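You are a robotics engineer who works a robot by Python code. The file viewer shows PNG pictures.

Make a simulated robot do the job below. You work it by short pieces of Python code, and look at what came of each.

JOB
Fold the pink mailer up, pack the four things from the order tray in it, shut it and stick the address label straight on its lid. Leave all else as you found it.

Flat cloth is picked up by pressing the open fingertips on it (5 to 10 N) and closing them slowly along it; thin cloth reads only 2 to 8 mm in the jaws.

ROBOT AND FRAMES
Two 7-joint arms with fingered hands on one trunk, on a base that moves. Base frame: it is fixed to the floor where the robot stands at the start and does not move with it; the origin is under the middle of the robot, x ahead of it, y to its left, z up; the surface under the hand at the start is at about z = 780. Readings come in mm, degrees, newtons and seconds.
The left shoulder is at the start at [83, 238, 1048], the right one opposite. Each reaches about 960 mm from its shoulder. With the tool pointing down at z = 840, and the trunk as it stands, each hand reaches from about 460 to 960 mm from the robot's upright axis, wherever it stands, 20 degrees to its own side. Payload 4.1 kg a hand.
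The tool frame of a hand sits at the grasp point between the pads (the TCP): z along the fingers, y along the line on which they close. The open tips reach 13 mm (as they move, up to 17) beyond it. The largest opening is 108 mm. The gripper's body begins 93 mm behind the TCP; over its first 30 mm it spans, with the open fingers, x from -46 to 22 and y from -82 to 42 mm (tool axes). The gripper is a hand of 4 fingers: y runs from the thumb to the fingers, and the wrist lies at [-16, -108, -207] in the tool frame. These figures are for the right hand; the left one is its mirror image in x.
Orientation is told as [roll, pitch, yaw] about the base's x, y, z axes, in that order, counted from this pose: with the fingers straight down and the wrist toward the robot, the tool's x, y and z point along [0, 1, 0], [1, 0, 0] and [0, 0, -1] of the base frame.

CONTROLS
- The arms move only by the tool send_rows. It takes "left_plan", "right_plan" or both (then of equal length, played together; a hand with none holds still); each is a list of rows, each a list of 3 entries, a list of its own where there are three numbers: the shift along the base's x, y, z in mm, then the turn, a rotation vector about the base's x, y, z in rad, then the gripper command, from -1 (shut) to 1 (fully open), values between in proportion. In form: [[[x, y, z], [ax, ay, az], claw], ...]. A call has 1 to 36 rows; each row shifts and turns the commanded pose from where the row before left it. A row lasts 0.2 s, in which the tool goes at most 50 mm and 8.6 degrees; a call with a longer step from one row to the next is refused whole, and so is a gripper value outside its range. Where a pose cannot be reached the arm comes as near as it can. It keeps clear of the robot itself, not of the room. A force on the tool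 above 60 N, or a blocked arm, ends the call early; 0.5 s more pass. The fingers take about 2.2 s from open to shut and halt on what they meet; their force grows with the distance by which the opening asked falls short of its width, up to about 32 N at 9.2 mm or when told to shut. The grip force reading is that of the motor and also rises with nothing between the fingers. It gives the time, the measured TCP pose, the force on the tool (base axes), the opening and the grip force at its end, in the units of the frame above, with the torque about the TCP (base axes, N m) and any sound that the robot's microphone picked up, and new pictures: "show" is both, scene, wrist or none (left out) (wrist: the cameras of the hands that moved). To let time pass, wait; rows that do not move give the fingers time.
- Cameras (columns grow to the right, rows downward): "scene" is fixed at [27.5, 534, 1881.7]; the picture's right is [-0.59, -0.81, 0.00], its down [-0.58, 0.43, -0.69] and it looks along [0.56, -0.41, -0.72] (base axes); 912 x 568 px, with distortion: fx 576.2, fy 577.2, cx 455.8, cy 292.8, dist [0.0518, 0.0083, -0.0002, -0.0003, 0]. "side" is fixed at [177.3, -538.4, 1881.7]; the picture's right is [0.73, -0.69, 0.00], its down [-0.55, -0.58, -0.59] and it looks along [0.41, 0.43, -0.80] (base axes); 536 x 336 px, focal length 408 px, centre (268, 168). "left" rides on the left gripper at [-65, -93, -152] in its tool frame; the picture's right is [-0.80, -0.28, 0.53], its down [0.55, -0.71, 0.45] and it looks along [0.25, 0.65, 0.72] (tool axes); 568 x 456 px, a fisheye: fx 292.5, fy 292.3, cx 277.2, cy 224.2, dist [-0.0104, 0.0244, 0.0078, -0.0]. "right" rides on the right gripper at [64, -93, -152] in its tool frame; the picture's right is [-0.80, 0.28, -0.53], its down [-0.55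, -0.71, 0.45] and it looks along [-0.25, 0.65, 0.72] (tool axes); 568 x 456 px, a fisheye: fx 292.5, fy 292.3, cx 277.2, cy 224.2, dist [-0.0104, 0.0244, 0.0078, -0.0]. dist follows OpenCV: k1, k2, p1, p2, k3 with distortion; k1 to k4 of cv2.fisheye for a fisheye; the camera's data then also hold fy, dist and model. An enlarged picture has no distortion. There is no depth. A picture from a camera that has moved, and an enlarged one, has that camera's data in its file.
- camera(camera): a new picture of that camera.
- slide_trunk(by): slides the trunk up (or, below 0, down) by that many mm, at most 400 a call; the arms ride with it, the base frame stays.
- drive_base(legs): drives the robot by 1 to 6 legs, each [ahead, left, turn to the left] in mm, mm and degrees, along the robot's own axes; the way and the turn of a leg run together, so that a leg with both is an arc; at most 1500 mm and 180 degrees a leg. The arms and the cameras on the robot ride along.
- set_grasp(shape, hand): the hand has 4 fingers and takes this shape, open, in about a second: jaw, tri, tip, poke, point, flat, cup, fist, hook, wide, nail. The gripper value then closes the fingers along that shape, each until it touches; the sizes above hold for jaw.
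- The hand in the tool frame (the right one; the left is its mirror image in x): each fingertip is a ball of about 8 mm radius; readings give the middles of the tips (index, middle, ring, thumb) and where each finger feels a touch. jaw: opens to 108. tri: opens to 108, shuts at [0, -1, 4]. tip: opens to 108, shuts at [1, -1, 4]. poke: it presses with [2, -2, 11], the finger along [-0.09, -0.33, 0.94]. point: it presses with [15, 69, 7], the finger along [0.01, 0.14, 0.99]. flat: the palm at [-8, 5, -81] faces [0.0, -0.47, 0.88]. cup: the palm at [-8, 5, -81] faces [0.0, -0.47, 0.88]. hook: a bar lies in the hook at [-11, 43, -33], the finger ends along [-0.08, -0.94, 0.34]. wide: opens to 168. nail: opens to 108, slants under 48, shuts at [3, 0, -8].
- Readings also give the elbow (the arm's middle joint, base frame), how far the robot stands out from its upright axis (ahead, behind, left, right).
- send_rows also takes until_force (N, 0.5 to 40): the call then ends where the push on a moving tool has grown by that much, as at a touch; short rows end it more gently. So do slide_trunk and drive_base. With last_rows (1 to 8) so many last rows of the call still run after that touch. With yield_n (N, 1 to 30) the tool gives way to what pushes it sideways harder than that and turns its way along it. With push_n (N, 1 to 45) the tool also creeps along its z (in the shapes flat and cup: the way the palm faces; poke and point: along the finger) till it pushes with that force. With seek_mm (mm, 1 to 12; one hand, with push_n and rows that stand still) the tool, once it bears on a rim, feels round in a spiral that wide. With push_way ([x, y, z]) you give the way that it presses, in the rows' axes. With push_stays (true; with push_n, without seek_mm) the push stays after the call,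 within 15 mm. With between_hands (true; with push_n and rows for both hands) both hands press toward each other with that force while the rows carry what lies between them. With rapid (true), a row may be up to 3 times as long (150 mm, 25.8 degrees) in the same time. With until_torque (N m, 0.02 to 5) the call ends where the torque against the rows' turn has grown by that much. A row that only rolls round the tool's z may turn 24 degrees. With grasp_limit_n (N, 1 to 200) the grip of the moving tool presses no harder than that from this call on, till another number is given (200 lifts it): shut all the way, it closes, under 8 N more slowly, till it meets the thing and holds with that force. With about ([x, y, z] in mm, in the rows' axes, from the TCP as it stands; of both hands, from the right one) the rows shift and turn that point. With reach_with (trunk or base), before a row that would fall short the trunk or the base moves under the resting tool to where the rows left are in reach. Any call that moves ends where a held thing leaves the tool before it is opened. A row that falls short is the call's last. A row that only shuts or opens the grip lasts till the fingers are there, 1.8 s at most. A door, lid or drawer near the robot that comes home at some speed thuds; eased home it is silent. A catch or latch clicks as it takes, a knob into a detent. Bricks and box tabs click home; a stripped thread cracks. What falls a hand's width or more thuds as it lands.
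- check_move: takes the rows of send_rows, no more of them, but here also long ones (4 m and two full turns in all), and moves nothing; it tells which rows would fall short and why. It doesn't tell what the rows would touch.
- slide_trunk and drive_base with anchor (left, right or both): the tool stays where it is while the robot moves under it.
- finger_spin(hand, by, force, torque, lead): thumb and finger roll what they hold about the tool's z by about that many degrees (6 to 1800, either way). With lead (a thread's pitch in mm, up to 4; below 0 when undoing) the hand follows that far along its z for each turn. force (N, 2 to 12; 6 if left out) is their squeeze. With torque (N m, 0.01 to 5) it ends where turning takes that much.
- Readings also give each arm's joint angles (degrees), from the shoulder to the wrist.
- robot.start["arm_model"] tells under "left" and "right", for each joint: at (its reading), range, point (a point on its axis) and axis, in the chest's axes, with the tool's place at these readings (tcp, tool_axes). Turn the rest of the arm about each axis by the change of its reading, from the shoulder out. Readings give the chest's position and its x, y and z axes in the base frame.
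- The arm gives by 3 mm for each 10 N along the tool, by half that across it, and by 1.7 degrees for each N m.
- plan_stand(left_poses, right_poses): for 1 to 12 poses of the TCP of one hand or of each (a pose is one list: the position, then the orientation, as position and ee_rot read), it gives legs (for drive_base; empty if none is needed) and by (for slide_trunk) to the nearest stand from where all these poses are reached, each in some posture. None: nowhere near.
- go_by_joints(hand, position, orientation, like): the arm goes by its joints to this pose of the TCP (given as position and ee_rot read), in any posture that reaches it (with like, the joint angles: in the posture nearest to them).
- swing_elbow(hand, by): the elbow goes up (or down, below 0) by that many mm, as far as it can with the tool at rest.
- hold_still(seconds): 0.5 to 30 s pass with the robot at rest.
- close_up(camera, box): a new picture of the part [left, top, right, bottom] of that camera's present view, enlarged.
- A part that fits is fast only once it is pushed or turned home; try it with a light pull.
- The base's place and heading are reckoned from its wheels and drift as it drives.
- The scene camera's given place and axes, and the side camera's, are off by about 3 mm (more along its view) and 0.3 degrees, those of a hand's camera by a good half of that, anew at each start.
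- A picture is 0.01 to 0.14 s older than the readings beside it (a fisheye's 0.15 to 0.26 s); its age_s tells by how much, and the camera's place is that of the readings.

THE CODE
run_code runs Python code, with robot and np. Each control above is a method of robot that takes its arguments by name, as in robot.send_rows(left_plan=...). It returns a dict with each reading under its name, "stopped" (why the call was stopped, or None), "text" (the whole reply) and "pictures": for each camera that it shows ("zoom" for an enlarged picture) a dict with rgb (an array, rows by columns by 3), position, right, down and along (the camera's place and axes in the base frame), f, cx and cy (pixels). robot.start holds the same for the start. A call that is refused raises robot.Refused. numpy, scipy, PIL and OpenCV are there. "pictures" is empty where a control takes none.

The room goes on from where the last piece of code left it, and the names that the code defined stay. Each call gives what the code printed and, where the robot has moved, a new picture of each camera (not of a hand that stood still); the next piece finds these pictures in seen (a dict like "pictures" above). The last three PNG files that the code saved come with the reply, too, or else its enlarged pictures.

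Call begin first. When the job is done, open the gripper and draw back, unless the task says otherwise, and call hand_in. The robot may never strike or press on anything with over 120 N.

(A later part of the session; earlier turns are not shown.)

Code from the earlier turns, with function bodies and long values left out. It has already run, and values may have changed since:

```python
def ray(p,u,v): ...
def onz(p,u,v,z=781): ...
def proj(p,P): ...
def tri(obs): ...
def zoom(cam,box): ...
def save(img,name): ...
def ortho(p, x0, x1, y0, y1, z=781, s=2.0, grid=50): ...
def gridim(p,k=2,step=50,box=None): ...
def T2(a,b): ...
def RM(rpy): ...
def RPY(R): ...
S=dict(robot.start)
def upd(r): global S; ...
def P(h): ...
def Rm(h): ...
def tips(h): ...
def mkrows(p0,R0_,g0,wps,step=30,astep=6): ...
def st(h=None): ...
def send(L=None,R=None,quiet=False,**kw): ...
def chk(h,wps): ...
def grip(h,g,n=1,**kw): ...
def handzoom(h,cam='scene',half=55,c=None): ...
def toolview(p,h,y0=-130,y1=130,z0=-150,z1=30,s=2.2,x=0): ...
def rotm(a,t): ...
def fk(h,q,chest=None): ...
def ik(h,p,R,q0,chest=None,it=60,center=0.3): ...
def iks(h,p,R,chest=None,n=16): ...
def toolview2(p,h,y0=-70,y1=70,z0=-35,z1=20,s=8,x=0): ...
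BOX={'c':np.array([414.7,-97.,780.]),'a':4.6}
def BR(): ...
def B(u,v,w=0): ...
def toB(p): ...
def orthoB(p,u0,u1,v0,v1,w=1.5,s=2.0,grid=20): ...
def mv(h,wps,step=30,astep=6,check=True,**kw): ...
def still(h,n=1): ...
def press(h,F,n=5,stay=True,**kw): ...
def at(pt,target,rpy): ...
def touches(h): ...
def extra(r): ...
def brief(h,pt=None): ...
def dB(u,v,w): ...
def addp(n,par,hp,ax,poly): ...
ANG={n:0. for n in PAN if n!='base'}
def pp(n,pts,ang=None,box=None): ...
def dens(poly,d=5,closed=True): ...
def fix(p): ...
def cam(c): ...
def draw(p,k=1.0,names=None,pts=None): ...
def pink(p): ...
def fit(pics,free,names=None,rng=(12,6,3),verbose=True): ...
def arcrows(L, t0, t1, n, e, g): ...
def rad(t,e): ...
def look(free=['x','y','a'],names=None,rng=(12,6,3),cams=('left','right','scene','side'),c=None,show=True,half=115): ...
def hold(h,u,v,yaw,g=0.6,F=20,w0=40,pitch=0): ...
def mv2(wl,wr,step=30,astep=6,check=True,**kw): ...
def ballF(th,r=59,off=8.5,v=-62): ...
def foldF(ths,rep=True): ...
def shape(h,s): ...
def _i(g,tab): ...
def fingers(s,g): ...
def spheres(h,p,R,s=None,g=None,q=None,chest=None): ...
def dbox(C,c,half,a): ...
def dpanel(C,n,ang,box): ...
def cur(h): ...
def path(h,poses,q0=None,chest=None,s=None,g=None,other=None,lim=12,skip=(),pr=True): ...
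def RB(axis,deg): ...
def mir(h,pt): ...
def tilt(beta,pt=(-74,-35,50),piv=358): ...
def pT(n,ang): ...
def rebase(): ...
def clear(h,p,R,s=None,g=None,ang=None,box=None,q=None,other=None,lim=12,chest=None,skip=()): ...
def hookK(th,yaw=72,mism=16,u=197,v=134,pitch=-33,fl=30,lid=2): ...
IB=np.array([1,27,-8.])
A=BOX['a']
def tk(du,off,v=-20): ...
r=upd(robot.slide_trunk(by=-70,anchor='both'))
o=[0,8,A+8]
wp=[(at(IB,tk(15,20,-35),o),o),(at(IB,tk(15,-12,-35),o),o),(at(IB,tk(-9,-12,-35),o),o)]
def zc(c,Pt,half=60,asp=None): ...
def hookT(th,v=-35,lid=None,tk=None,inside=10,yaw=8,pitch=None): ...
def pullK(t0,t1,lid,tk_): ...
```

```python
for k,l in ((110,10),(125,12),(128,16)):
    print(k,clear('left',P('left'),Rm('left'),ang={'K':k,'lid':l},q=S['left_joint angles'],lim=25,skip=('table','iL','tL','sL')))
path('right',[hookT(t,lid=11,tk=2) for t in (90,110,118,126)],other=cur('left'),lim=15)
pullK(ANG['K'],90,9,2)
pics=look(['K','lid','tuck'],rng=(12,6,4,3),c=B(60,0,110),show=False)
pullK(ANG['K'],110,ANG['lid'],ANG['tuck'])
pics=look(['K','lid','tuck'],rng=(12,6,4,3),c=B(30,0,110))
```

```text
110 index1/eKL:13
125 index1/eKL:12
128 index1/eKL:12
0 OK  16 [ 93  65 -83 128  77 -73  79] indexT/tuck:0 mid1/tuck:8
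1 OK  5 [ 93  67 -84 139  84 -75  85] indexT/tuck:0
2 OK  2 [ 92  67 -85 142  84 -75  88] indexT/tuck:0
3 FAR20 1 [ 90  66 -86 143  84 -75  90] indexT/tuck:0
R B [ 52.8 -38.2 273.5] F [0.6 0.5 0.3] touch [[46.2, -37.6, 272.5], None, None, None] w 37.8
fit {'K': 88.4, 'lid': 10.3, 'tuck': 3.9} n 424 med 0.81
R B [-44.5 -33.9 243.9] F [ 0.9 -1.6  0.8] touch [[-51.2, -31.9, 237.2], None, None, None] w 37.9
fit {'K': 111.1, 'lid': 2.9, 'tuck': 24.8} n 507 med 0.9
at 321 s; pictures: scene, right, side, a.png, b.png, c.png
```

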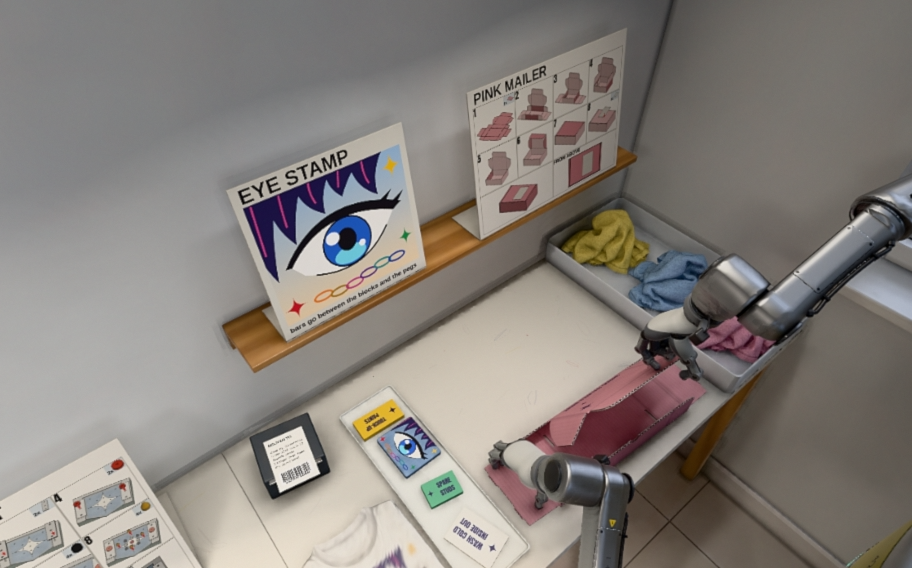

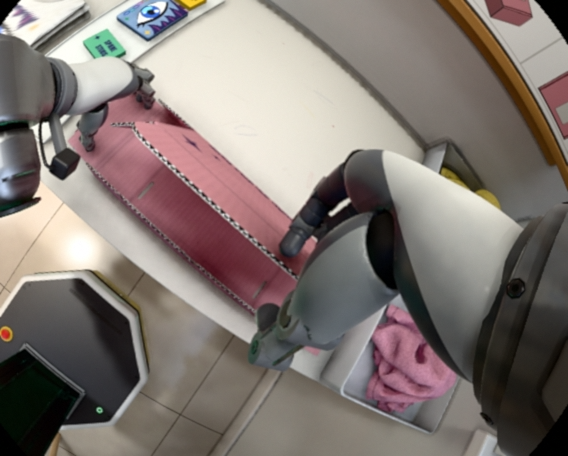

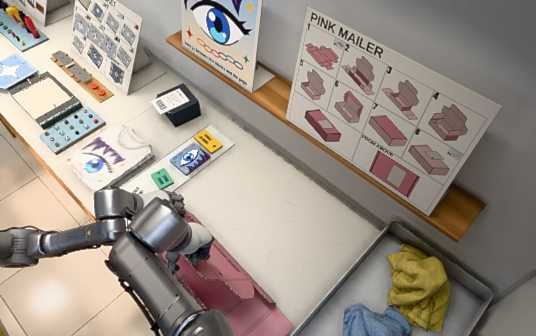

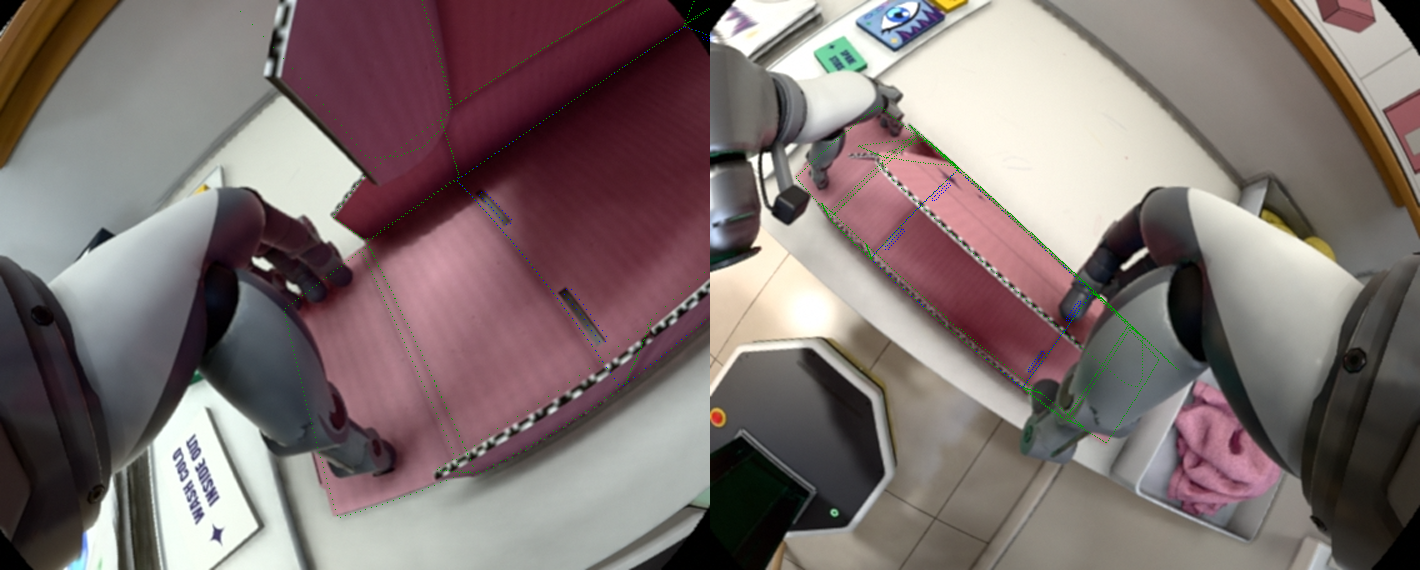

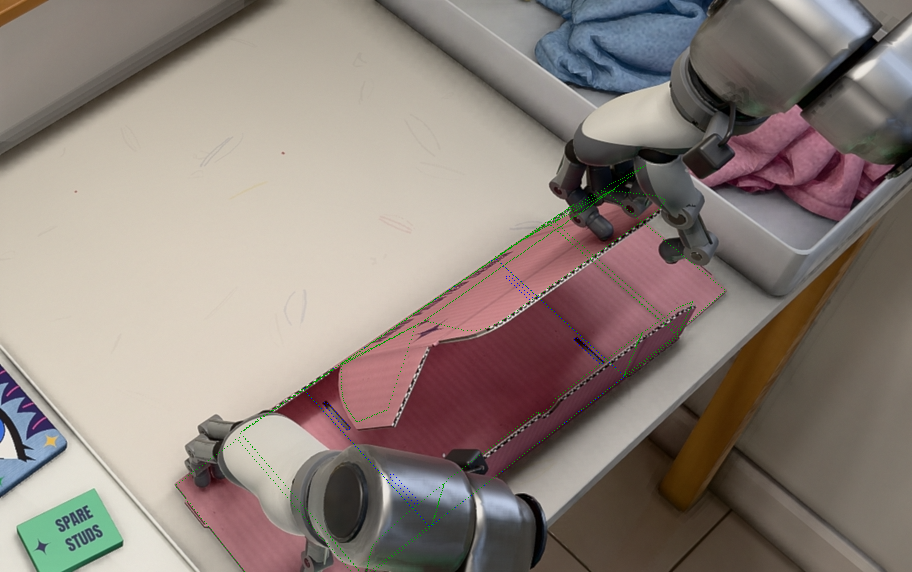

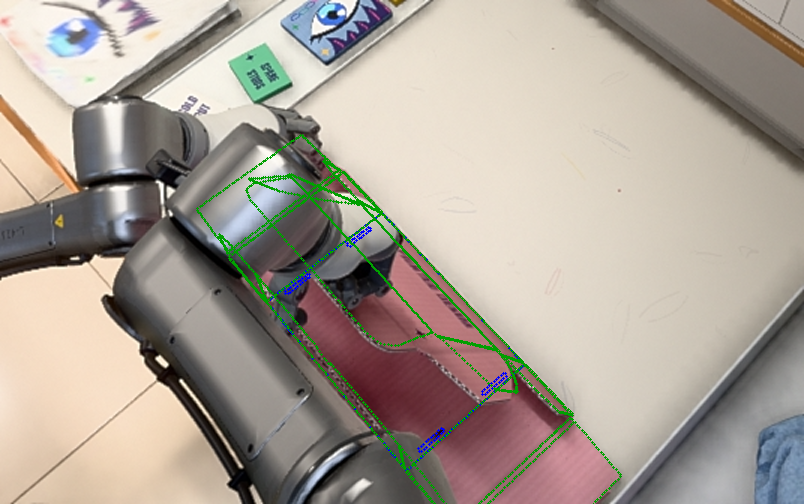

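```python
ANG.update(K=110,lid=11,tuck=3)
pics=look(['K','lid'],rng=(5,3,3),c=B(30,0,110),show=False)
def hookT(th,v=-35,lid=None,tk=None,inside=11,yaw=8,pitch=None):
    ang={'K':th,'lid':ANG['lid'] if lid is None else lid,'tuck':ANG['tuck'] if tk is None else tk}; a=dict(ANG); a.update(ang)
    ball=pp('tuck',[[358-inside,v,-9.5]],a)[0]
    R=RM([0,np.interp(th,[30,90,110,122],[8,14,24,42]) if pitch is None else pitch,BOX['a']+yaw])
    return at(IB,ball,R),R,ang
path('right',[hookT(t) for t in (110,116,123)],other=cur('left'),lim=15)
chk('right',[hookT(t)[:2] for t in (116,123)])
pullK(ANG['K'],122,ANG['lid'],ANG['tuck'])
pics=look(['K','lid'],rng=(5,3,3),c=B(10,0,110)); st('right')
```

```text
fit {'K': 111.1, 'lid': 8.9} n 459 med 1.12
0 OK  7 [ 94  66 -85 136  85 -75  83] indexT/tuck:0
1 OK  9 [ 95  65 -86 134  95 -75  80] indexT/tuck:0
2 OK  11 [ 94  63 -87 132 103 -77  78] indexT/tuck:0
every row is in reach
right fingertips at the last pose, as now bent (base frame): [[278.0, -141.0, 995.0], [286.0, -151.0, 1047.0], [291.0, -167.0, 1056.0], [240.0, -148.0, 1031.0]]
R B [-87.6 -32.3 218.2] F [0.3 0.  0.1] touch [[-95.5, -31.5, 213.7], None, None, None] w 37.9
fit {'K': 119.8, 'lid': 11.6} n 595 med 0.97
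R p [ 256.7 -143.  1010.4] r [ 0.4 42.1  7.7] F [0.3 0.  0.1] w 37.9 gf 0.0 j [102  63 -96 132 105 -70  76] el [ 196 -455 1356]
at 323 s; pictures: scene, right, side, a.png, b.png, c.png
```

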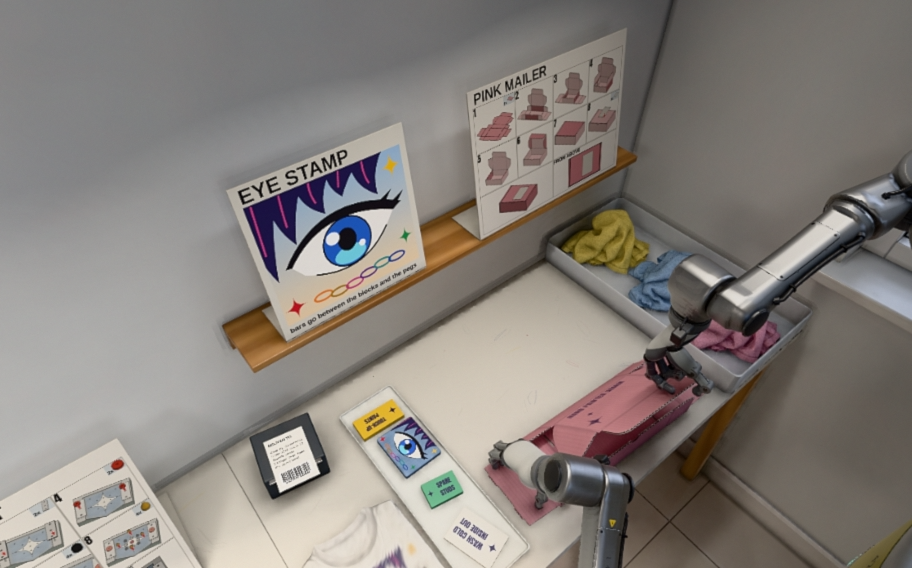

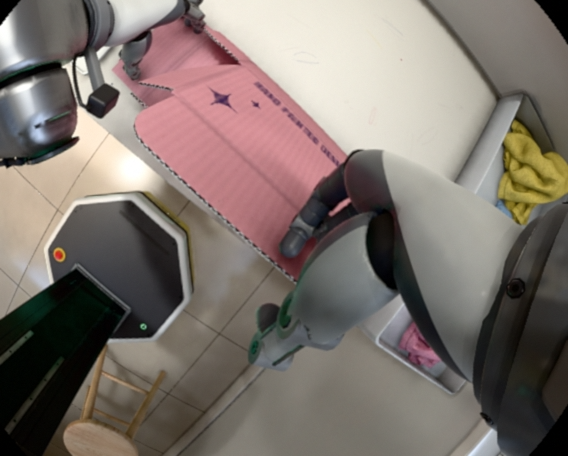

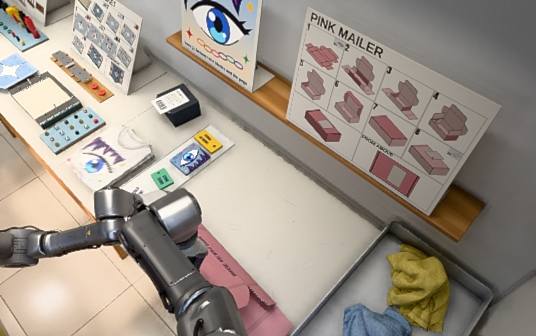

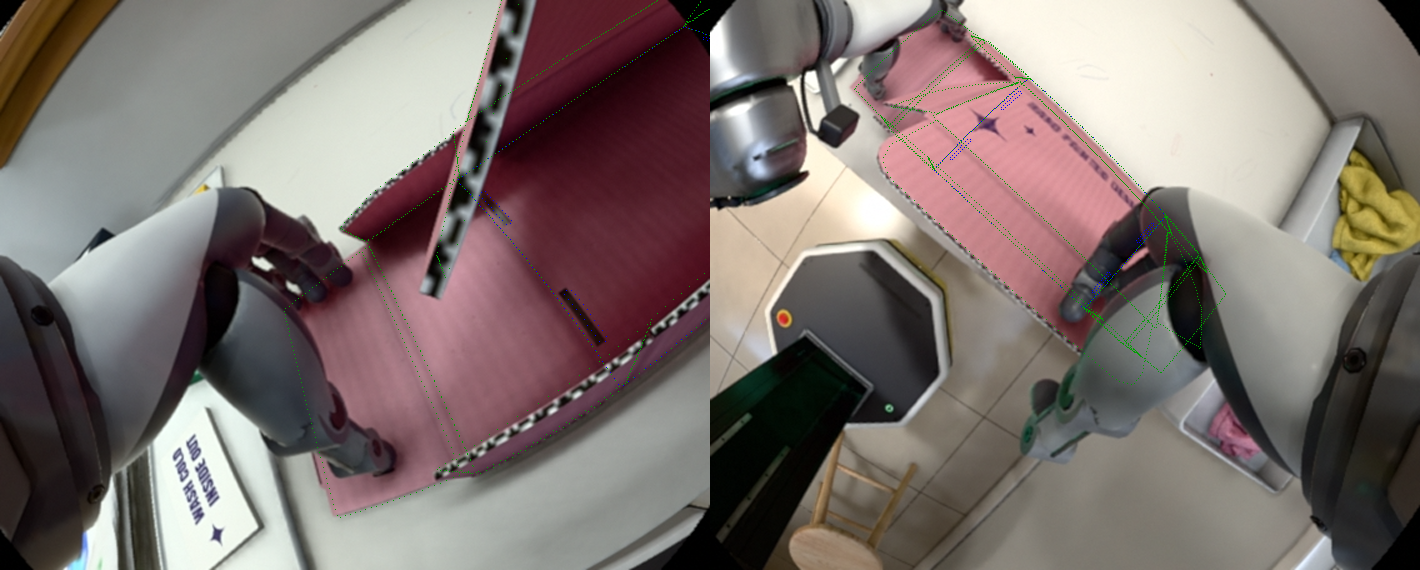

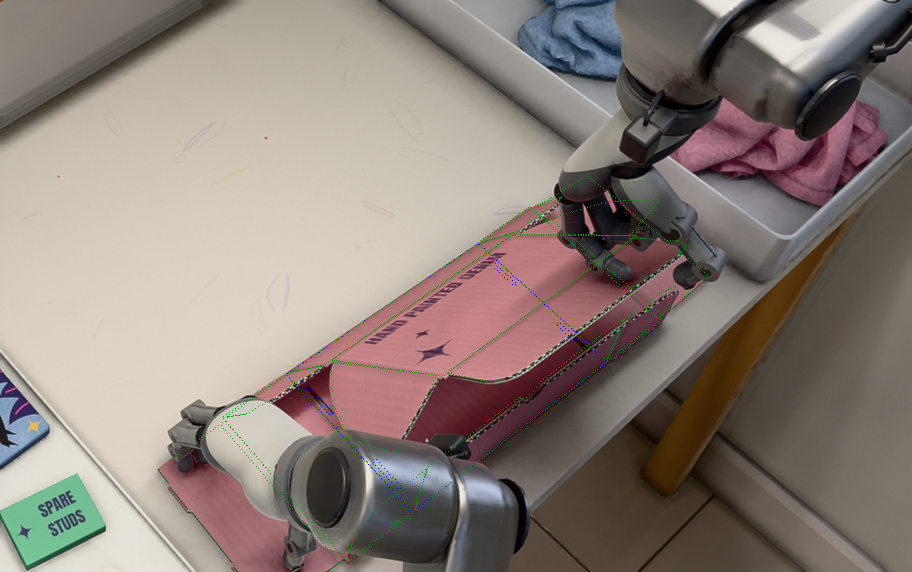

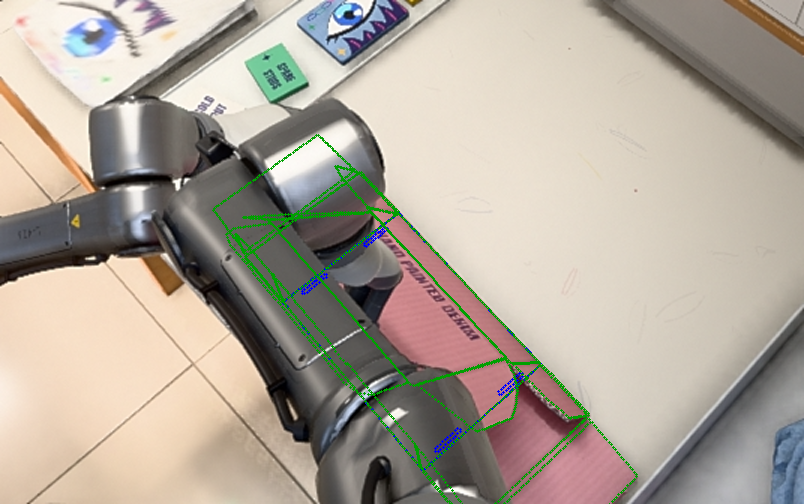

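```python
pullK(120,105,6,2); pullK(105,90,0,0); pullK(90,83,0,0)
ANG.update(K=88,lid=1,tuck=0)
pics=look(['K','lid','tuck','fL'],rng=(8,5,3,3),c=B(60,0,110))
```

```text
R B [ -6.6 -35.1 259.1] F [-0.3 -0.1  0.3] touch [[-13.0, -32.6, 252.2], None, None, None] w 38.0
R B [ 86.  -35.  269.8] F [-0.   1.1  0.4] touch None w 38.0
R B [118.9 -35.5 268.9] F [ 1.6  0.8 -0.3] touch None w 38.0
fit {'K': 81.1, 'lid': 8.0, 'tuck': 17.7, 'fL': 39.6} n 327 med 1.12
at 327 s; pictures: scene, right, side, a.png, b.png, c.png
```

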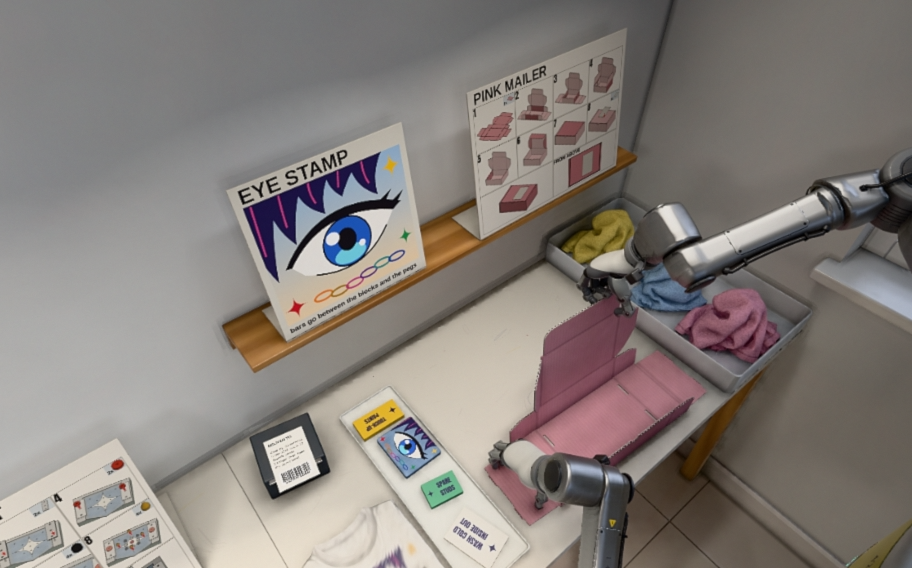

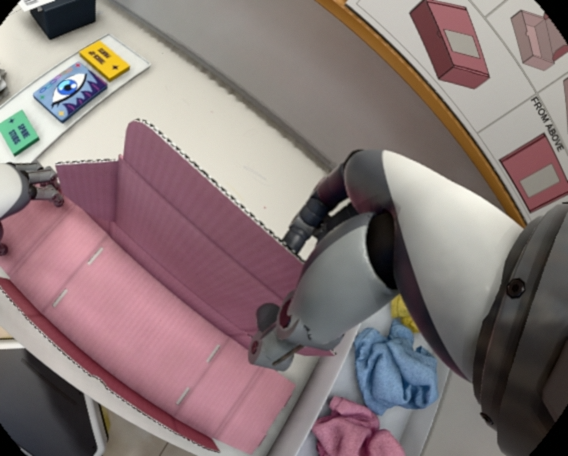

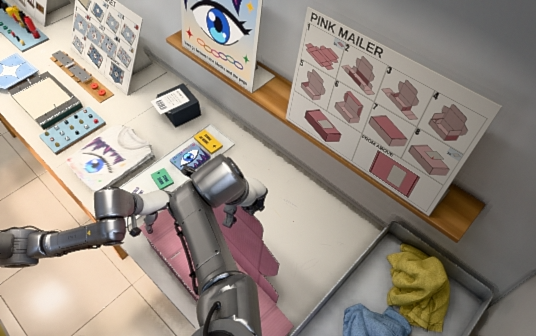

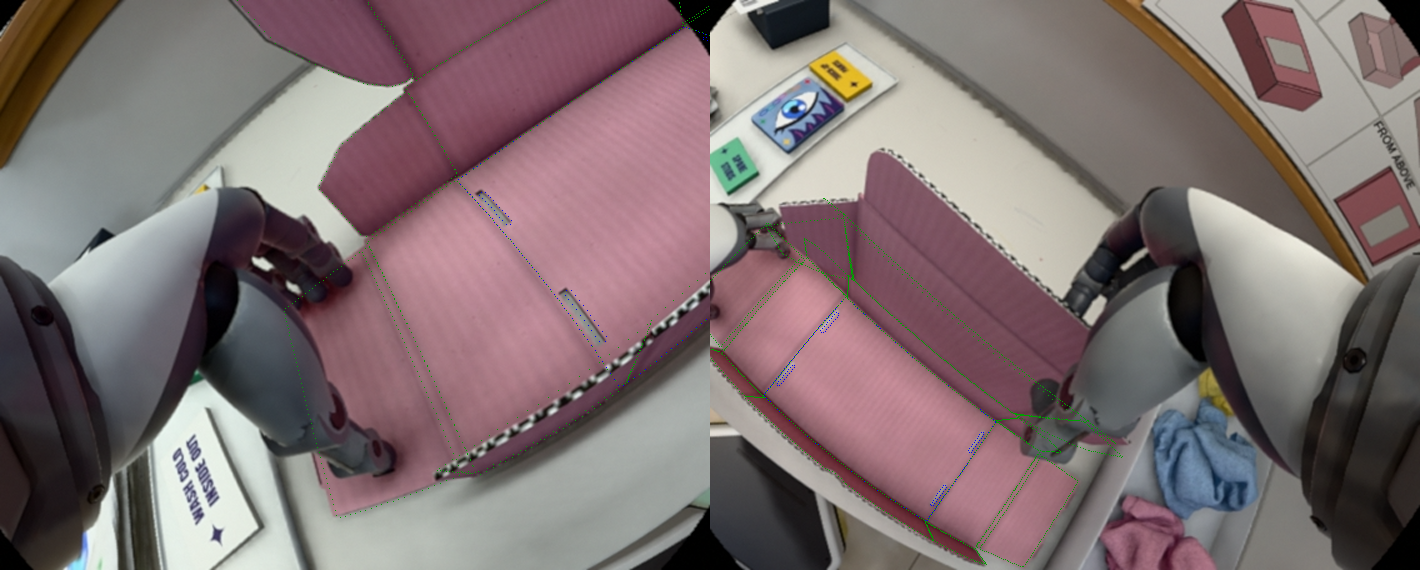

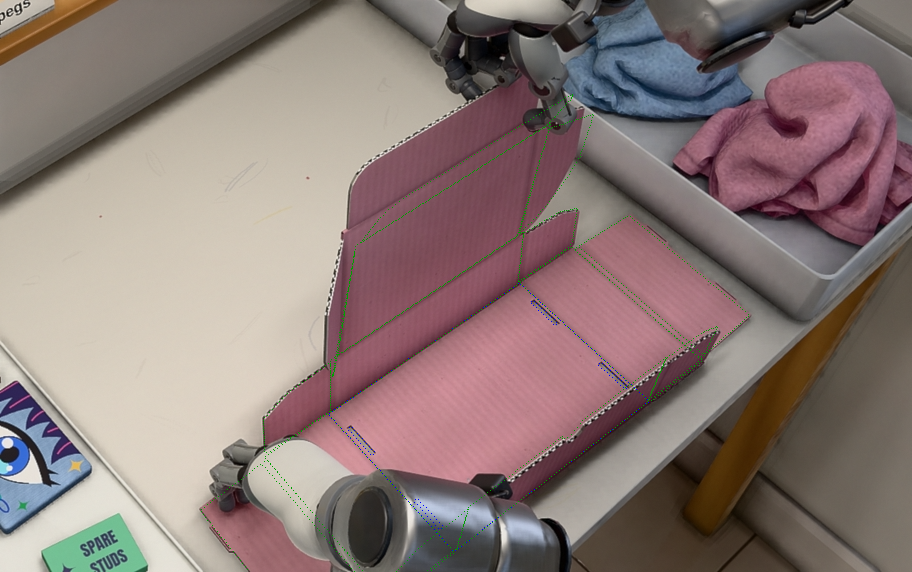

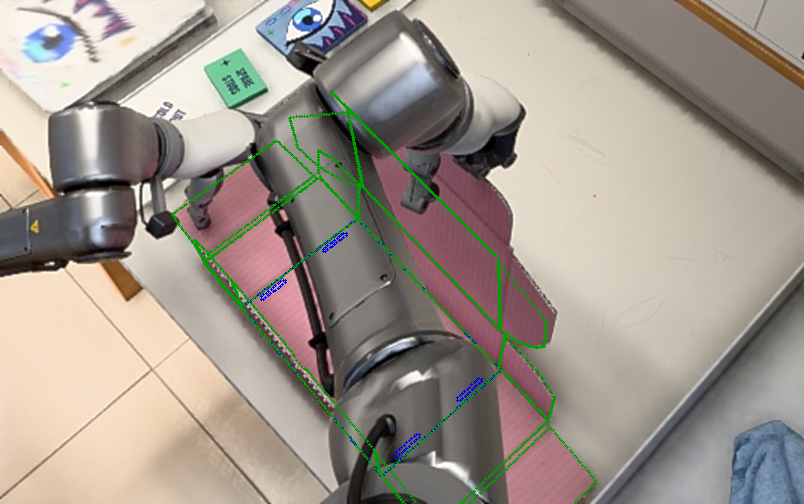

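```python
ANG.update(K=83,lid=0,tuck=0)
pullK(83,70,0,0)
best=None
ANG.update(K=76,lid=0,tuck=0)
pics=look(['K'],rng=(15,8,5,3),c=B(60,0,110),show=False)
pics=look(['K','lid'],rng=(5,3,3),c=B(60,0,110),cams=('left','right','scene'))
```

```text
R B [178.2 -36.  253.8] F [ 1.2 -0.4 -0.5] touch None w 38.0
fit {'K': 77.5} n 508 med 0.97
fit {'K': 77.3, 'lid': 0.3} n 420 med 0.8
at 329 s; pictures: scene, right, side, a.png, b.png
```

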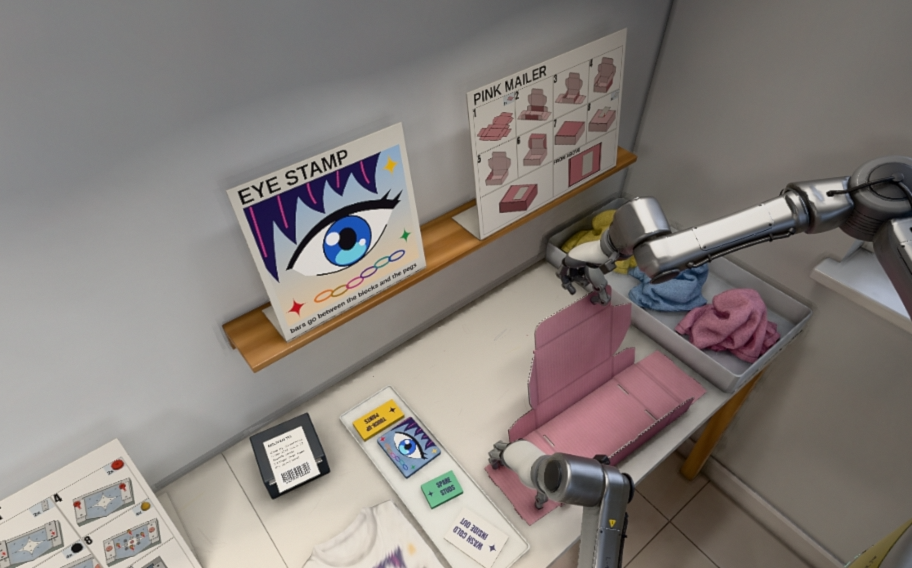

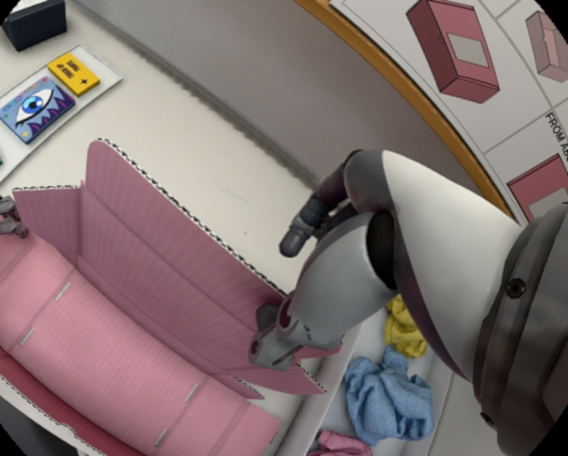

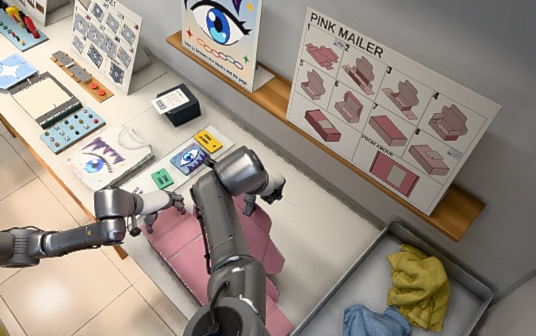

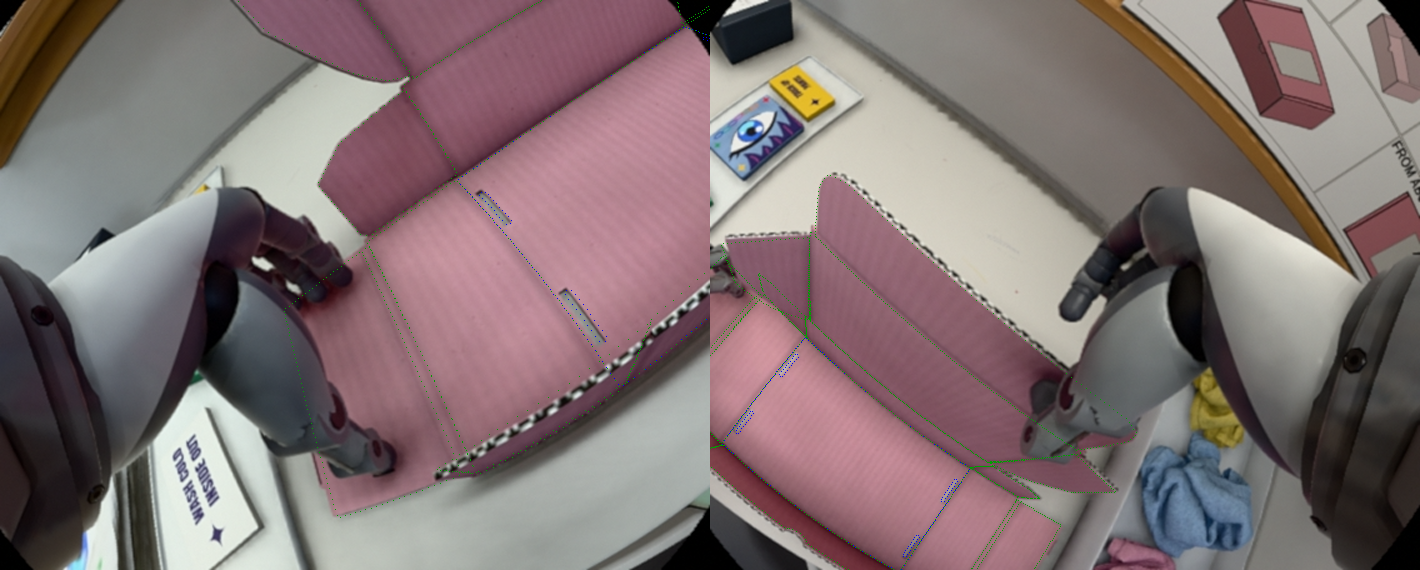

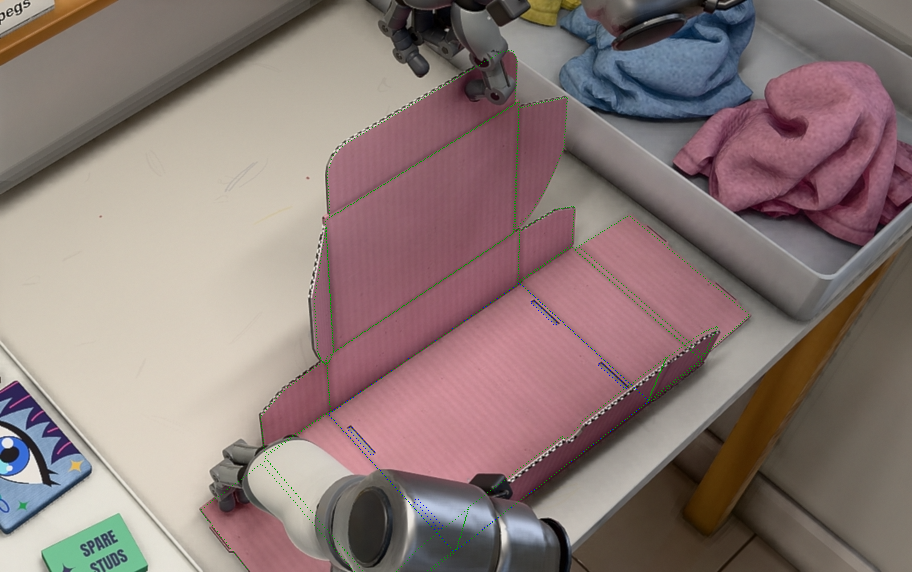

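```python
for k,l in ((120,11.6),(126,12),(132,12),(134,15)):
    print(k,clear('left',P('left'),Rm('left'),ang={'K':k,'lid':l},q=S['left_joint angles'],lim=45,skip=('table','iL','tL','sL','tray','items','base','eKL','eFL')), toB(pp('fL',[[267,167,0]],dict(ANG,K=k,lid=l))))
print(toB(cam('left')['position']))
def hookT(th,v=-35,lid=None,tk=None,inside=12,yaw=8,pitch=None):
    ang={'K':th,'lid':ANG['lid'] if lid is None else lid,'tuck':ANG['tuck'] if tk is None else tk}; a=dict(ANG); a.update(ang)
    ball=pp('tuck',[[358-inside,v,-9.5]],a)[0]
    R=RM([0,np.interp(th,[30,90,110,122,134],[8,14,26,40,48]) if pitch is None else pitch,BOX['a']+yaw])
    return at(IB,ball,R),R,ang
path('right',[hookT(t,lid=12,tk=3) for t in (110,122,128,133)],other=cur('left'),lim=25)
chk('right',[hookT(t,lid=12,tk=3)[:2] for t in (90,110,122,128,133)])
```

```text
120 cam/fL:26 cam/tuck:34 cam/lid:37 [[-67.7 153.1 126.4]]
126 cam/tuck:26 cam/fL:27 cam/lid:28 fore/tuck:40 [[-80.4 153.1 109.9]]
132 cam/tuck:30 cam/lid:31 cam/fL:34 fore/tuck:39 [[-90.9 153.1  92.9]]
134 cam/tuck:39 cam/lid:39 cam/fL:42 fore/tuck:44 [[-95.7 153.1  80.6]]
[-92.  151.9 163.3]
0 OK  7 [ 94  66 -86 137  87 -75  83] indexT/tuck:0 mid1/tuck:16 ring1/tuck:25
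1 OK  9 [ 93  63 -87 135  99 -76  80] indexT/tuck:0 mid1/tuck:22
2 OK  8 [ 92  62 -87 135 101 -76  81] indexT/tuck:0 mid1/tuck:21
3 OK  8 [ 89  61 -88 136 101 -76  81] indexT/tuck:0 mid1/tuck:19 index1/lid:23
every row is in reach
right fingertips at the last pose, as now bent (base frame): [[236.0, -142.0, 952.0], [249.0, -151.0, 1004.0], [255.0, -167.0, 1013.0], [202.0, -148.0, 992.0]]
at 329 s; pictures: scene, side
```

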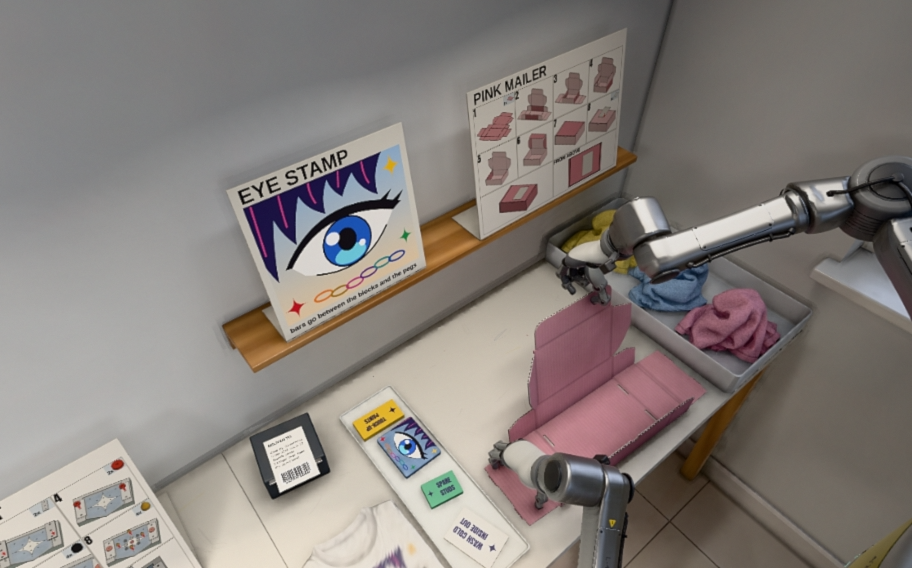

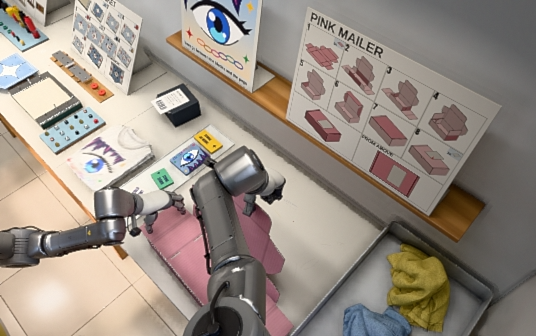

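```python
ANG.update(K=70,lid=0,tuck=0)
pullK(70,80,0,0); pullK(80,110,9,2); pullK(110,131,11,3)
pics=look(['K','lid'],rng=(5,3,3),c=B(10,0,110),cams=('left','scene'),show=False)
save(draw(pics['scene']),'c.png')
pullK(131,110,6,2); pullK(110,95,0,0); pullK(95,84,0,0)
ANG.update(K=89,lid=1,tuck=0)
pics=look(['K'],rng=(15,8,5,3),c=B(60,0,110),show=False)
pics=look(['K','lid'],rng=(5,3,3),c=B(60,0,110),cams=('left','right','scene'))
```

```text
R B [132.1 -36.7 263.5] F [-0.1 -0.1 -0.2] touch None w 38.0
R B [-38.3 -33.3 247.7] F [-0.3  0.6  0.7] touch [[-46.0, -31.4, 241.2], None, None, None] w 38.5
R B [-120.9  -35.8  180.8] F [1.1 0.5 0.9] touch [[-130.2, -33.8, 176.9], None, None, None] w 36.8
fit {'K': 131.8, 'lid': 10.2} n 381 med 0.67
R B [-31.1 -35.8 249.9] F [-0.5 -0.7  0.5] touch None w 37.3
R B [ 62.  -34.2 270.6] F [1.  0.  0.3] touch None w 37.3
R B [113.2 -33.8 267.6] F [-0.1  0.1  0.8] touch None w 37.3
fit {'K': 90.2} n 442 med 0.79
fit {'K': 90.7, 'lid': 0.4} n 385 med 0.69
at 342 s; pictures: scene, right, side, c.png, a.png, b.png
```

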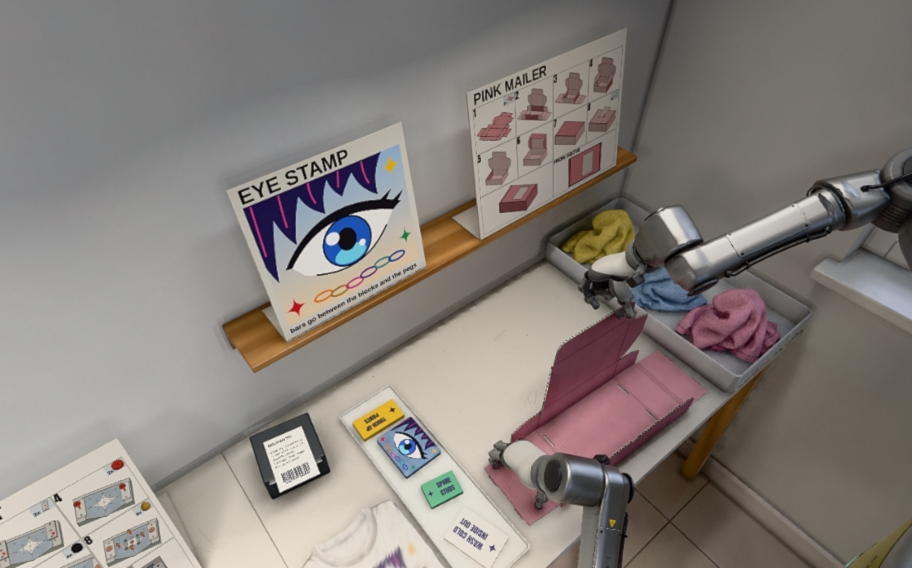

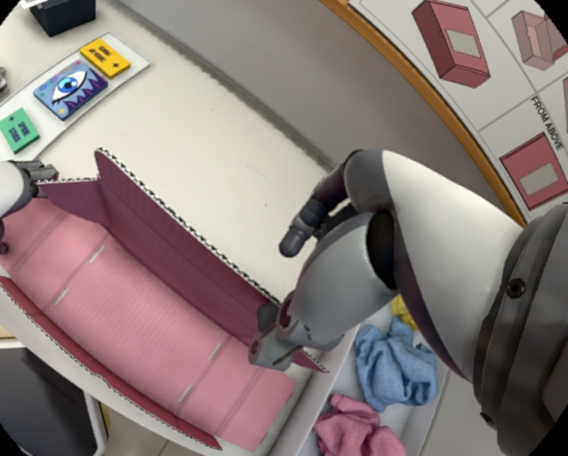

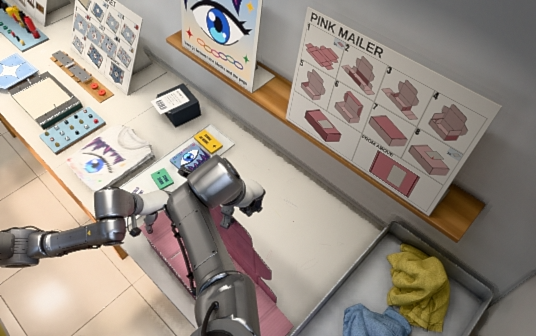

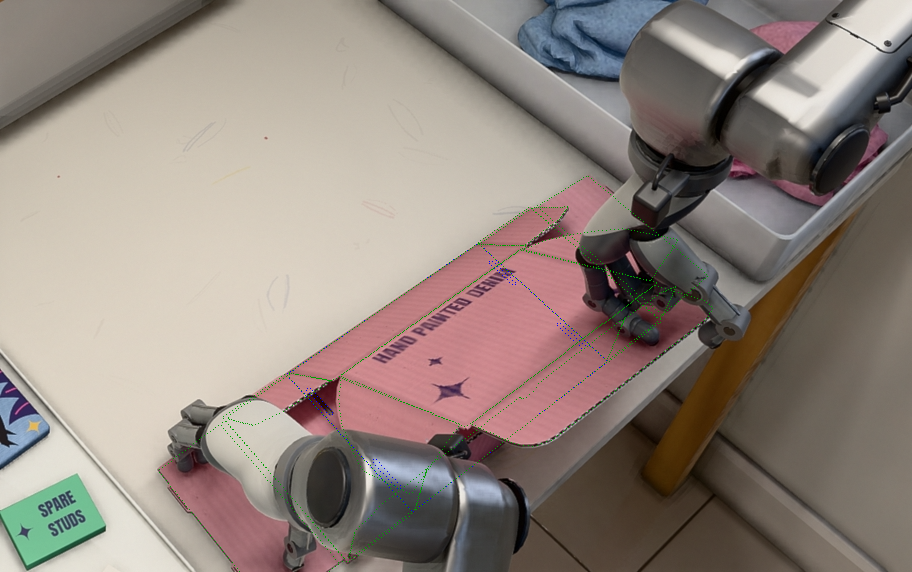

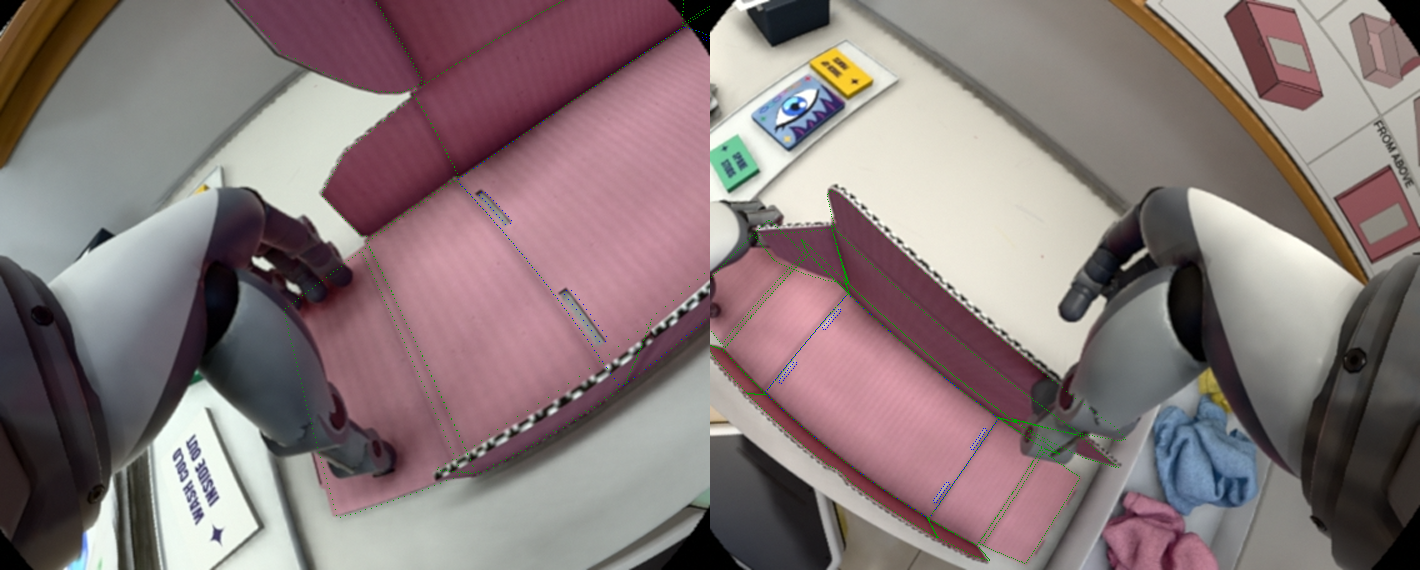

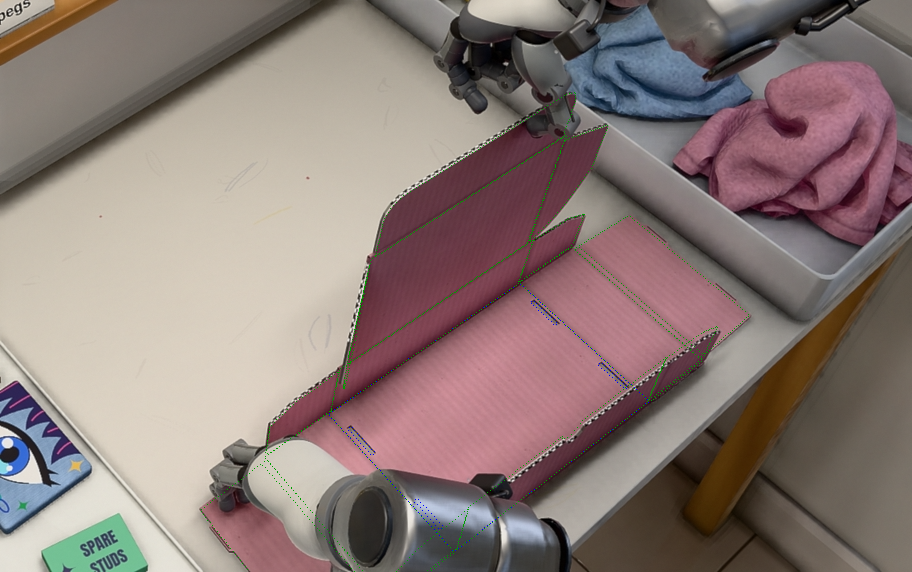

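```python
mv('right',[(P('right')+[-12,0,0],None),(P('right')+[-12,0,45],None),(B(-10,-60,330),[0,15,A+45])],quiet=True)
shape('right','jaw')
ANG.update(K=90.6,lid=0.3,tuck=0)
o=[0,0,A+50]
path('right',[(B(-15,-40,w),o) for w in (300,200,100,16)],g=0.5,other=cur('left'),lim=25,skip=('base','table'))
def peg(f,pitch=-20,w=201):
    ang={'fL':f}; a=dict(ANG); a.update(ang)
    c=toB(pp('lid',[[145.8+w-70.7,107,0]],a)[0]); t=np.radians(f)
    ib=c+[9.3,0,0]; Dh=51.5*np.cos(np.radians(pitch))
    # thumb: on the front side of the flap, Dh away from the index
    d=np.array([-np.sin(t),np.cos(t)]); n=np.array([-np.cos(t),-np.sin(t)]); q=9.3*n-np.array([9.3,0])
    s=-q@d+np.sqrt((q@d)**2-q@q+Dh**2); ax=-(q+s*d)
    R=RM([0,pitch,BOX['a']+np.degrees(np.arctan2(ax[1],ax[0]))])
    return at([0,25.5,4],B(*ib),R),R,ang
oh=spheres('right',B(-15,-40,16),RM(o),'jaw',0.5)
for pt in (-20,-30):
    path('left',[peg(f,pt) for f in (45,20,0,-20,-35)],s='tip',g=-0.33,other=oh,lim=8)
```

```text
0 OK  8 [ 82  76 -70 136  80 -53  35] 
1 OK  8 [ 64  71 -68 136  62 -53  37] ring1/tuck:20 ring1/lid:21
2 OK  13 [ 50  64 -68 130  48 -51  35] ring1/lid:21
3 OK  21 [ 40  57 -67 123  40 -49  30] thumb1/F:20 ring1/K:23 ring1/lid:25
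0 OK  19 [ 42  30 -49 125  14 -79  50] index0/tuck:-7 thumbT/fL:-2 indexT/lid:-0 indexT/fL:0
1 OK  21 [ 47  44 -51 122  39 -54  34] index0/tuck:-4 thumbT/fL:-2 indexT/lid:-0 indexT/fL:-0
2 OK  28 [ 56  50 -55 115  72 -40   4] index0/tuck:-2 thumbT/fL:-2 indexT/fL:-0 indexT/lid:-0
3 OK  44 [ 54  40 -39  99  99 -62 -35] index1/tuck:-2 thumbT/fL:-1 indexT/fL:-1 index2/lid:-0
4 OK  36 [ 59  34 -36  84 110 -79 -55] index1/tuck:-3 indexT/fL:-2 index2/lid:-2 thumbT/fL:-1
0 OK  19 [ 31  23 -44 125  -1 -72  43] index1/tuck:-3 thumbT/fL:-2 indexT/lid:0 indexT/fL:0
1 OK  20 [ 37  40 -46 123  27 -48  33] index1/tuck:-2 thumbT/fL:-1 indexT/lid:-0 indexT/fL:-0
2 OK  27 [ 51  52 -57 117  64 -27   7] thumbT/fL:-1 index1/tuck:-1 indexT/fL:-0 indexT/lid:-0
3 OK  44 [ 46  37 -31 100 101 -60 -40] thumbT/fL:-1 indexT/fL:-1 index2/lid:-0 index1/tuck:-0
4 OK  35 [ 52  30 -27  82 111 -79 -58] indexT/fL:-2 index2/lid:-1 thumbT/fL:-1 index1/tuck:0
at 345 s; pictures: scene, right, side
```

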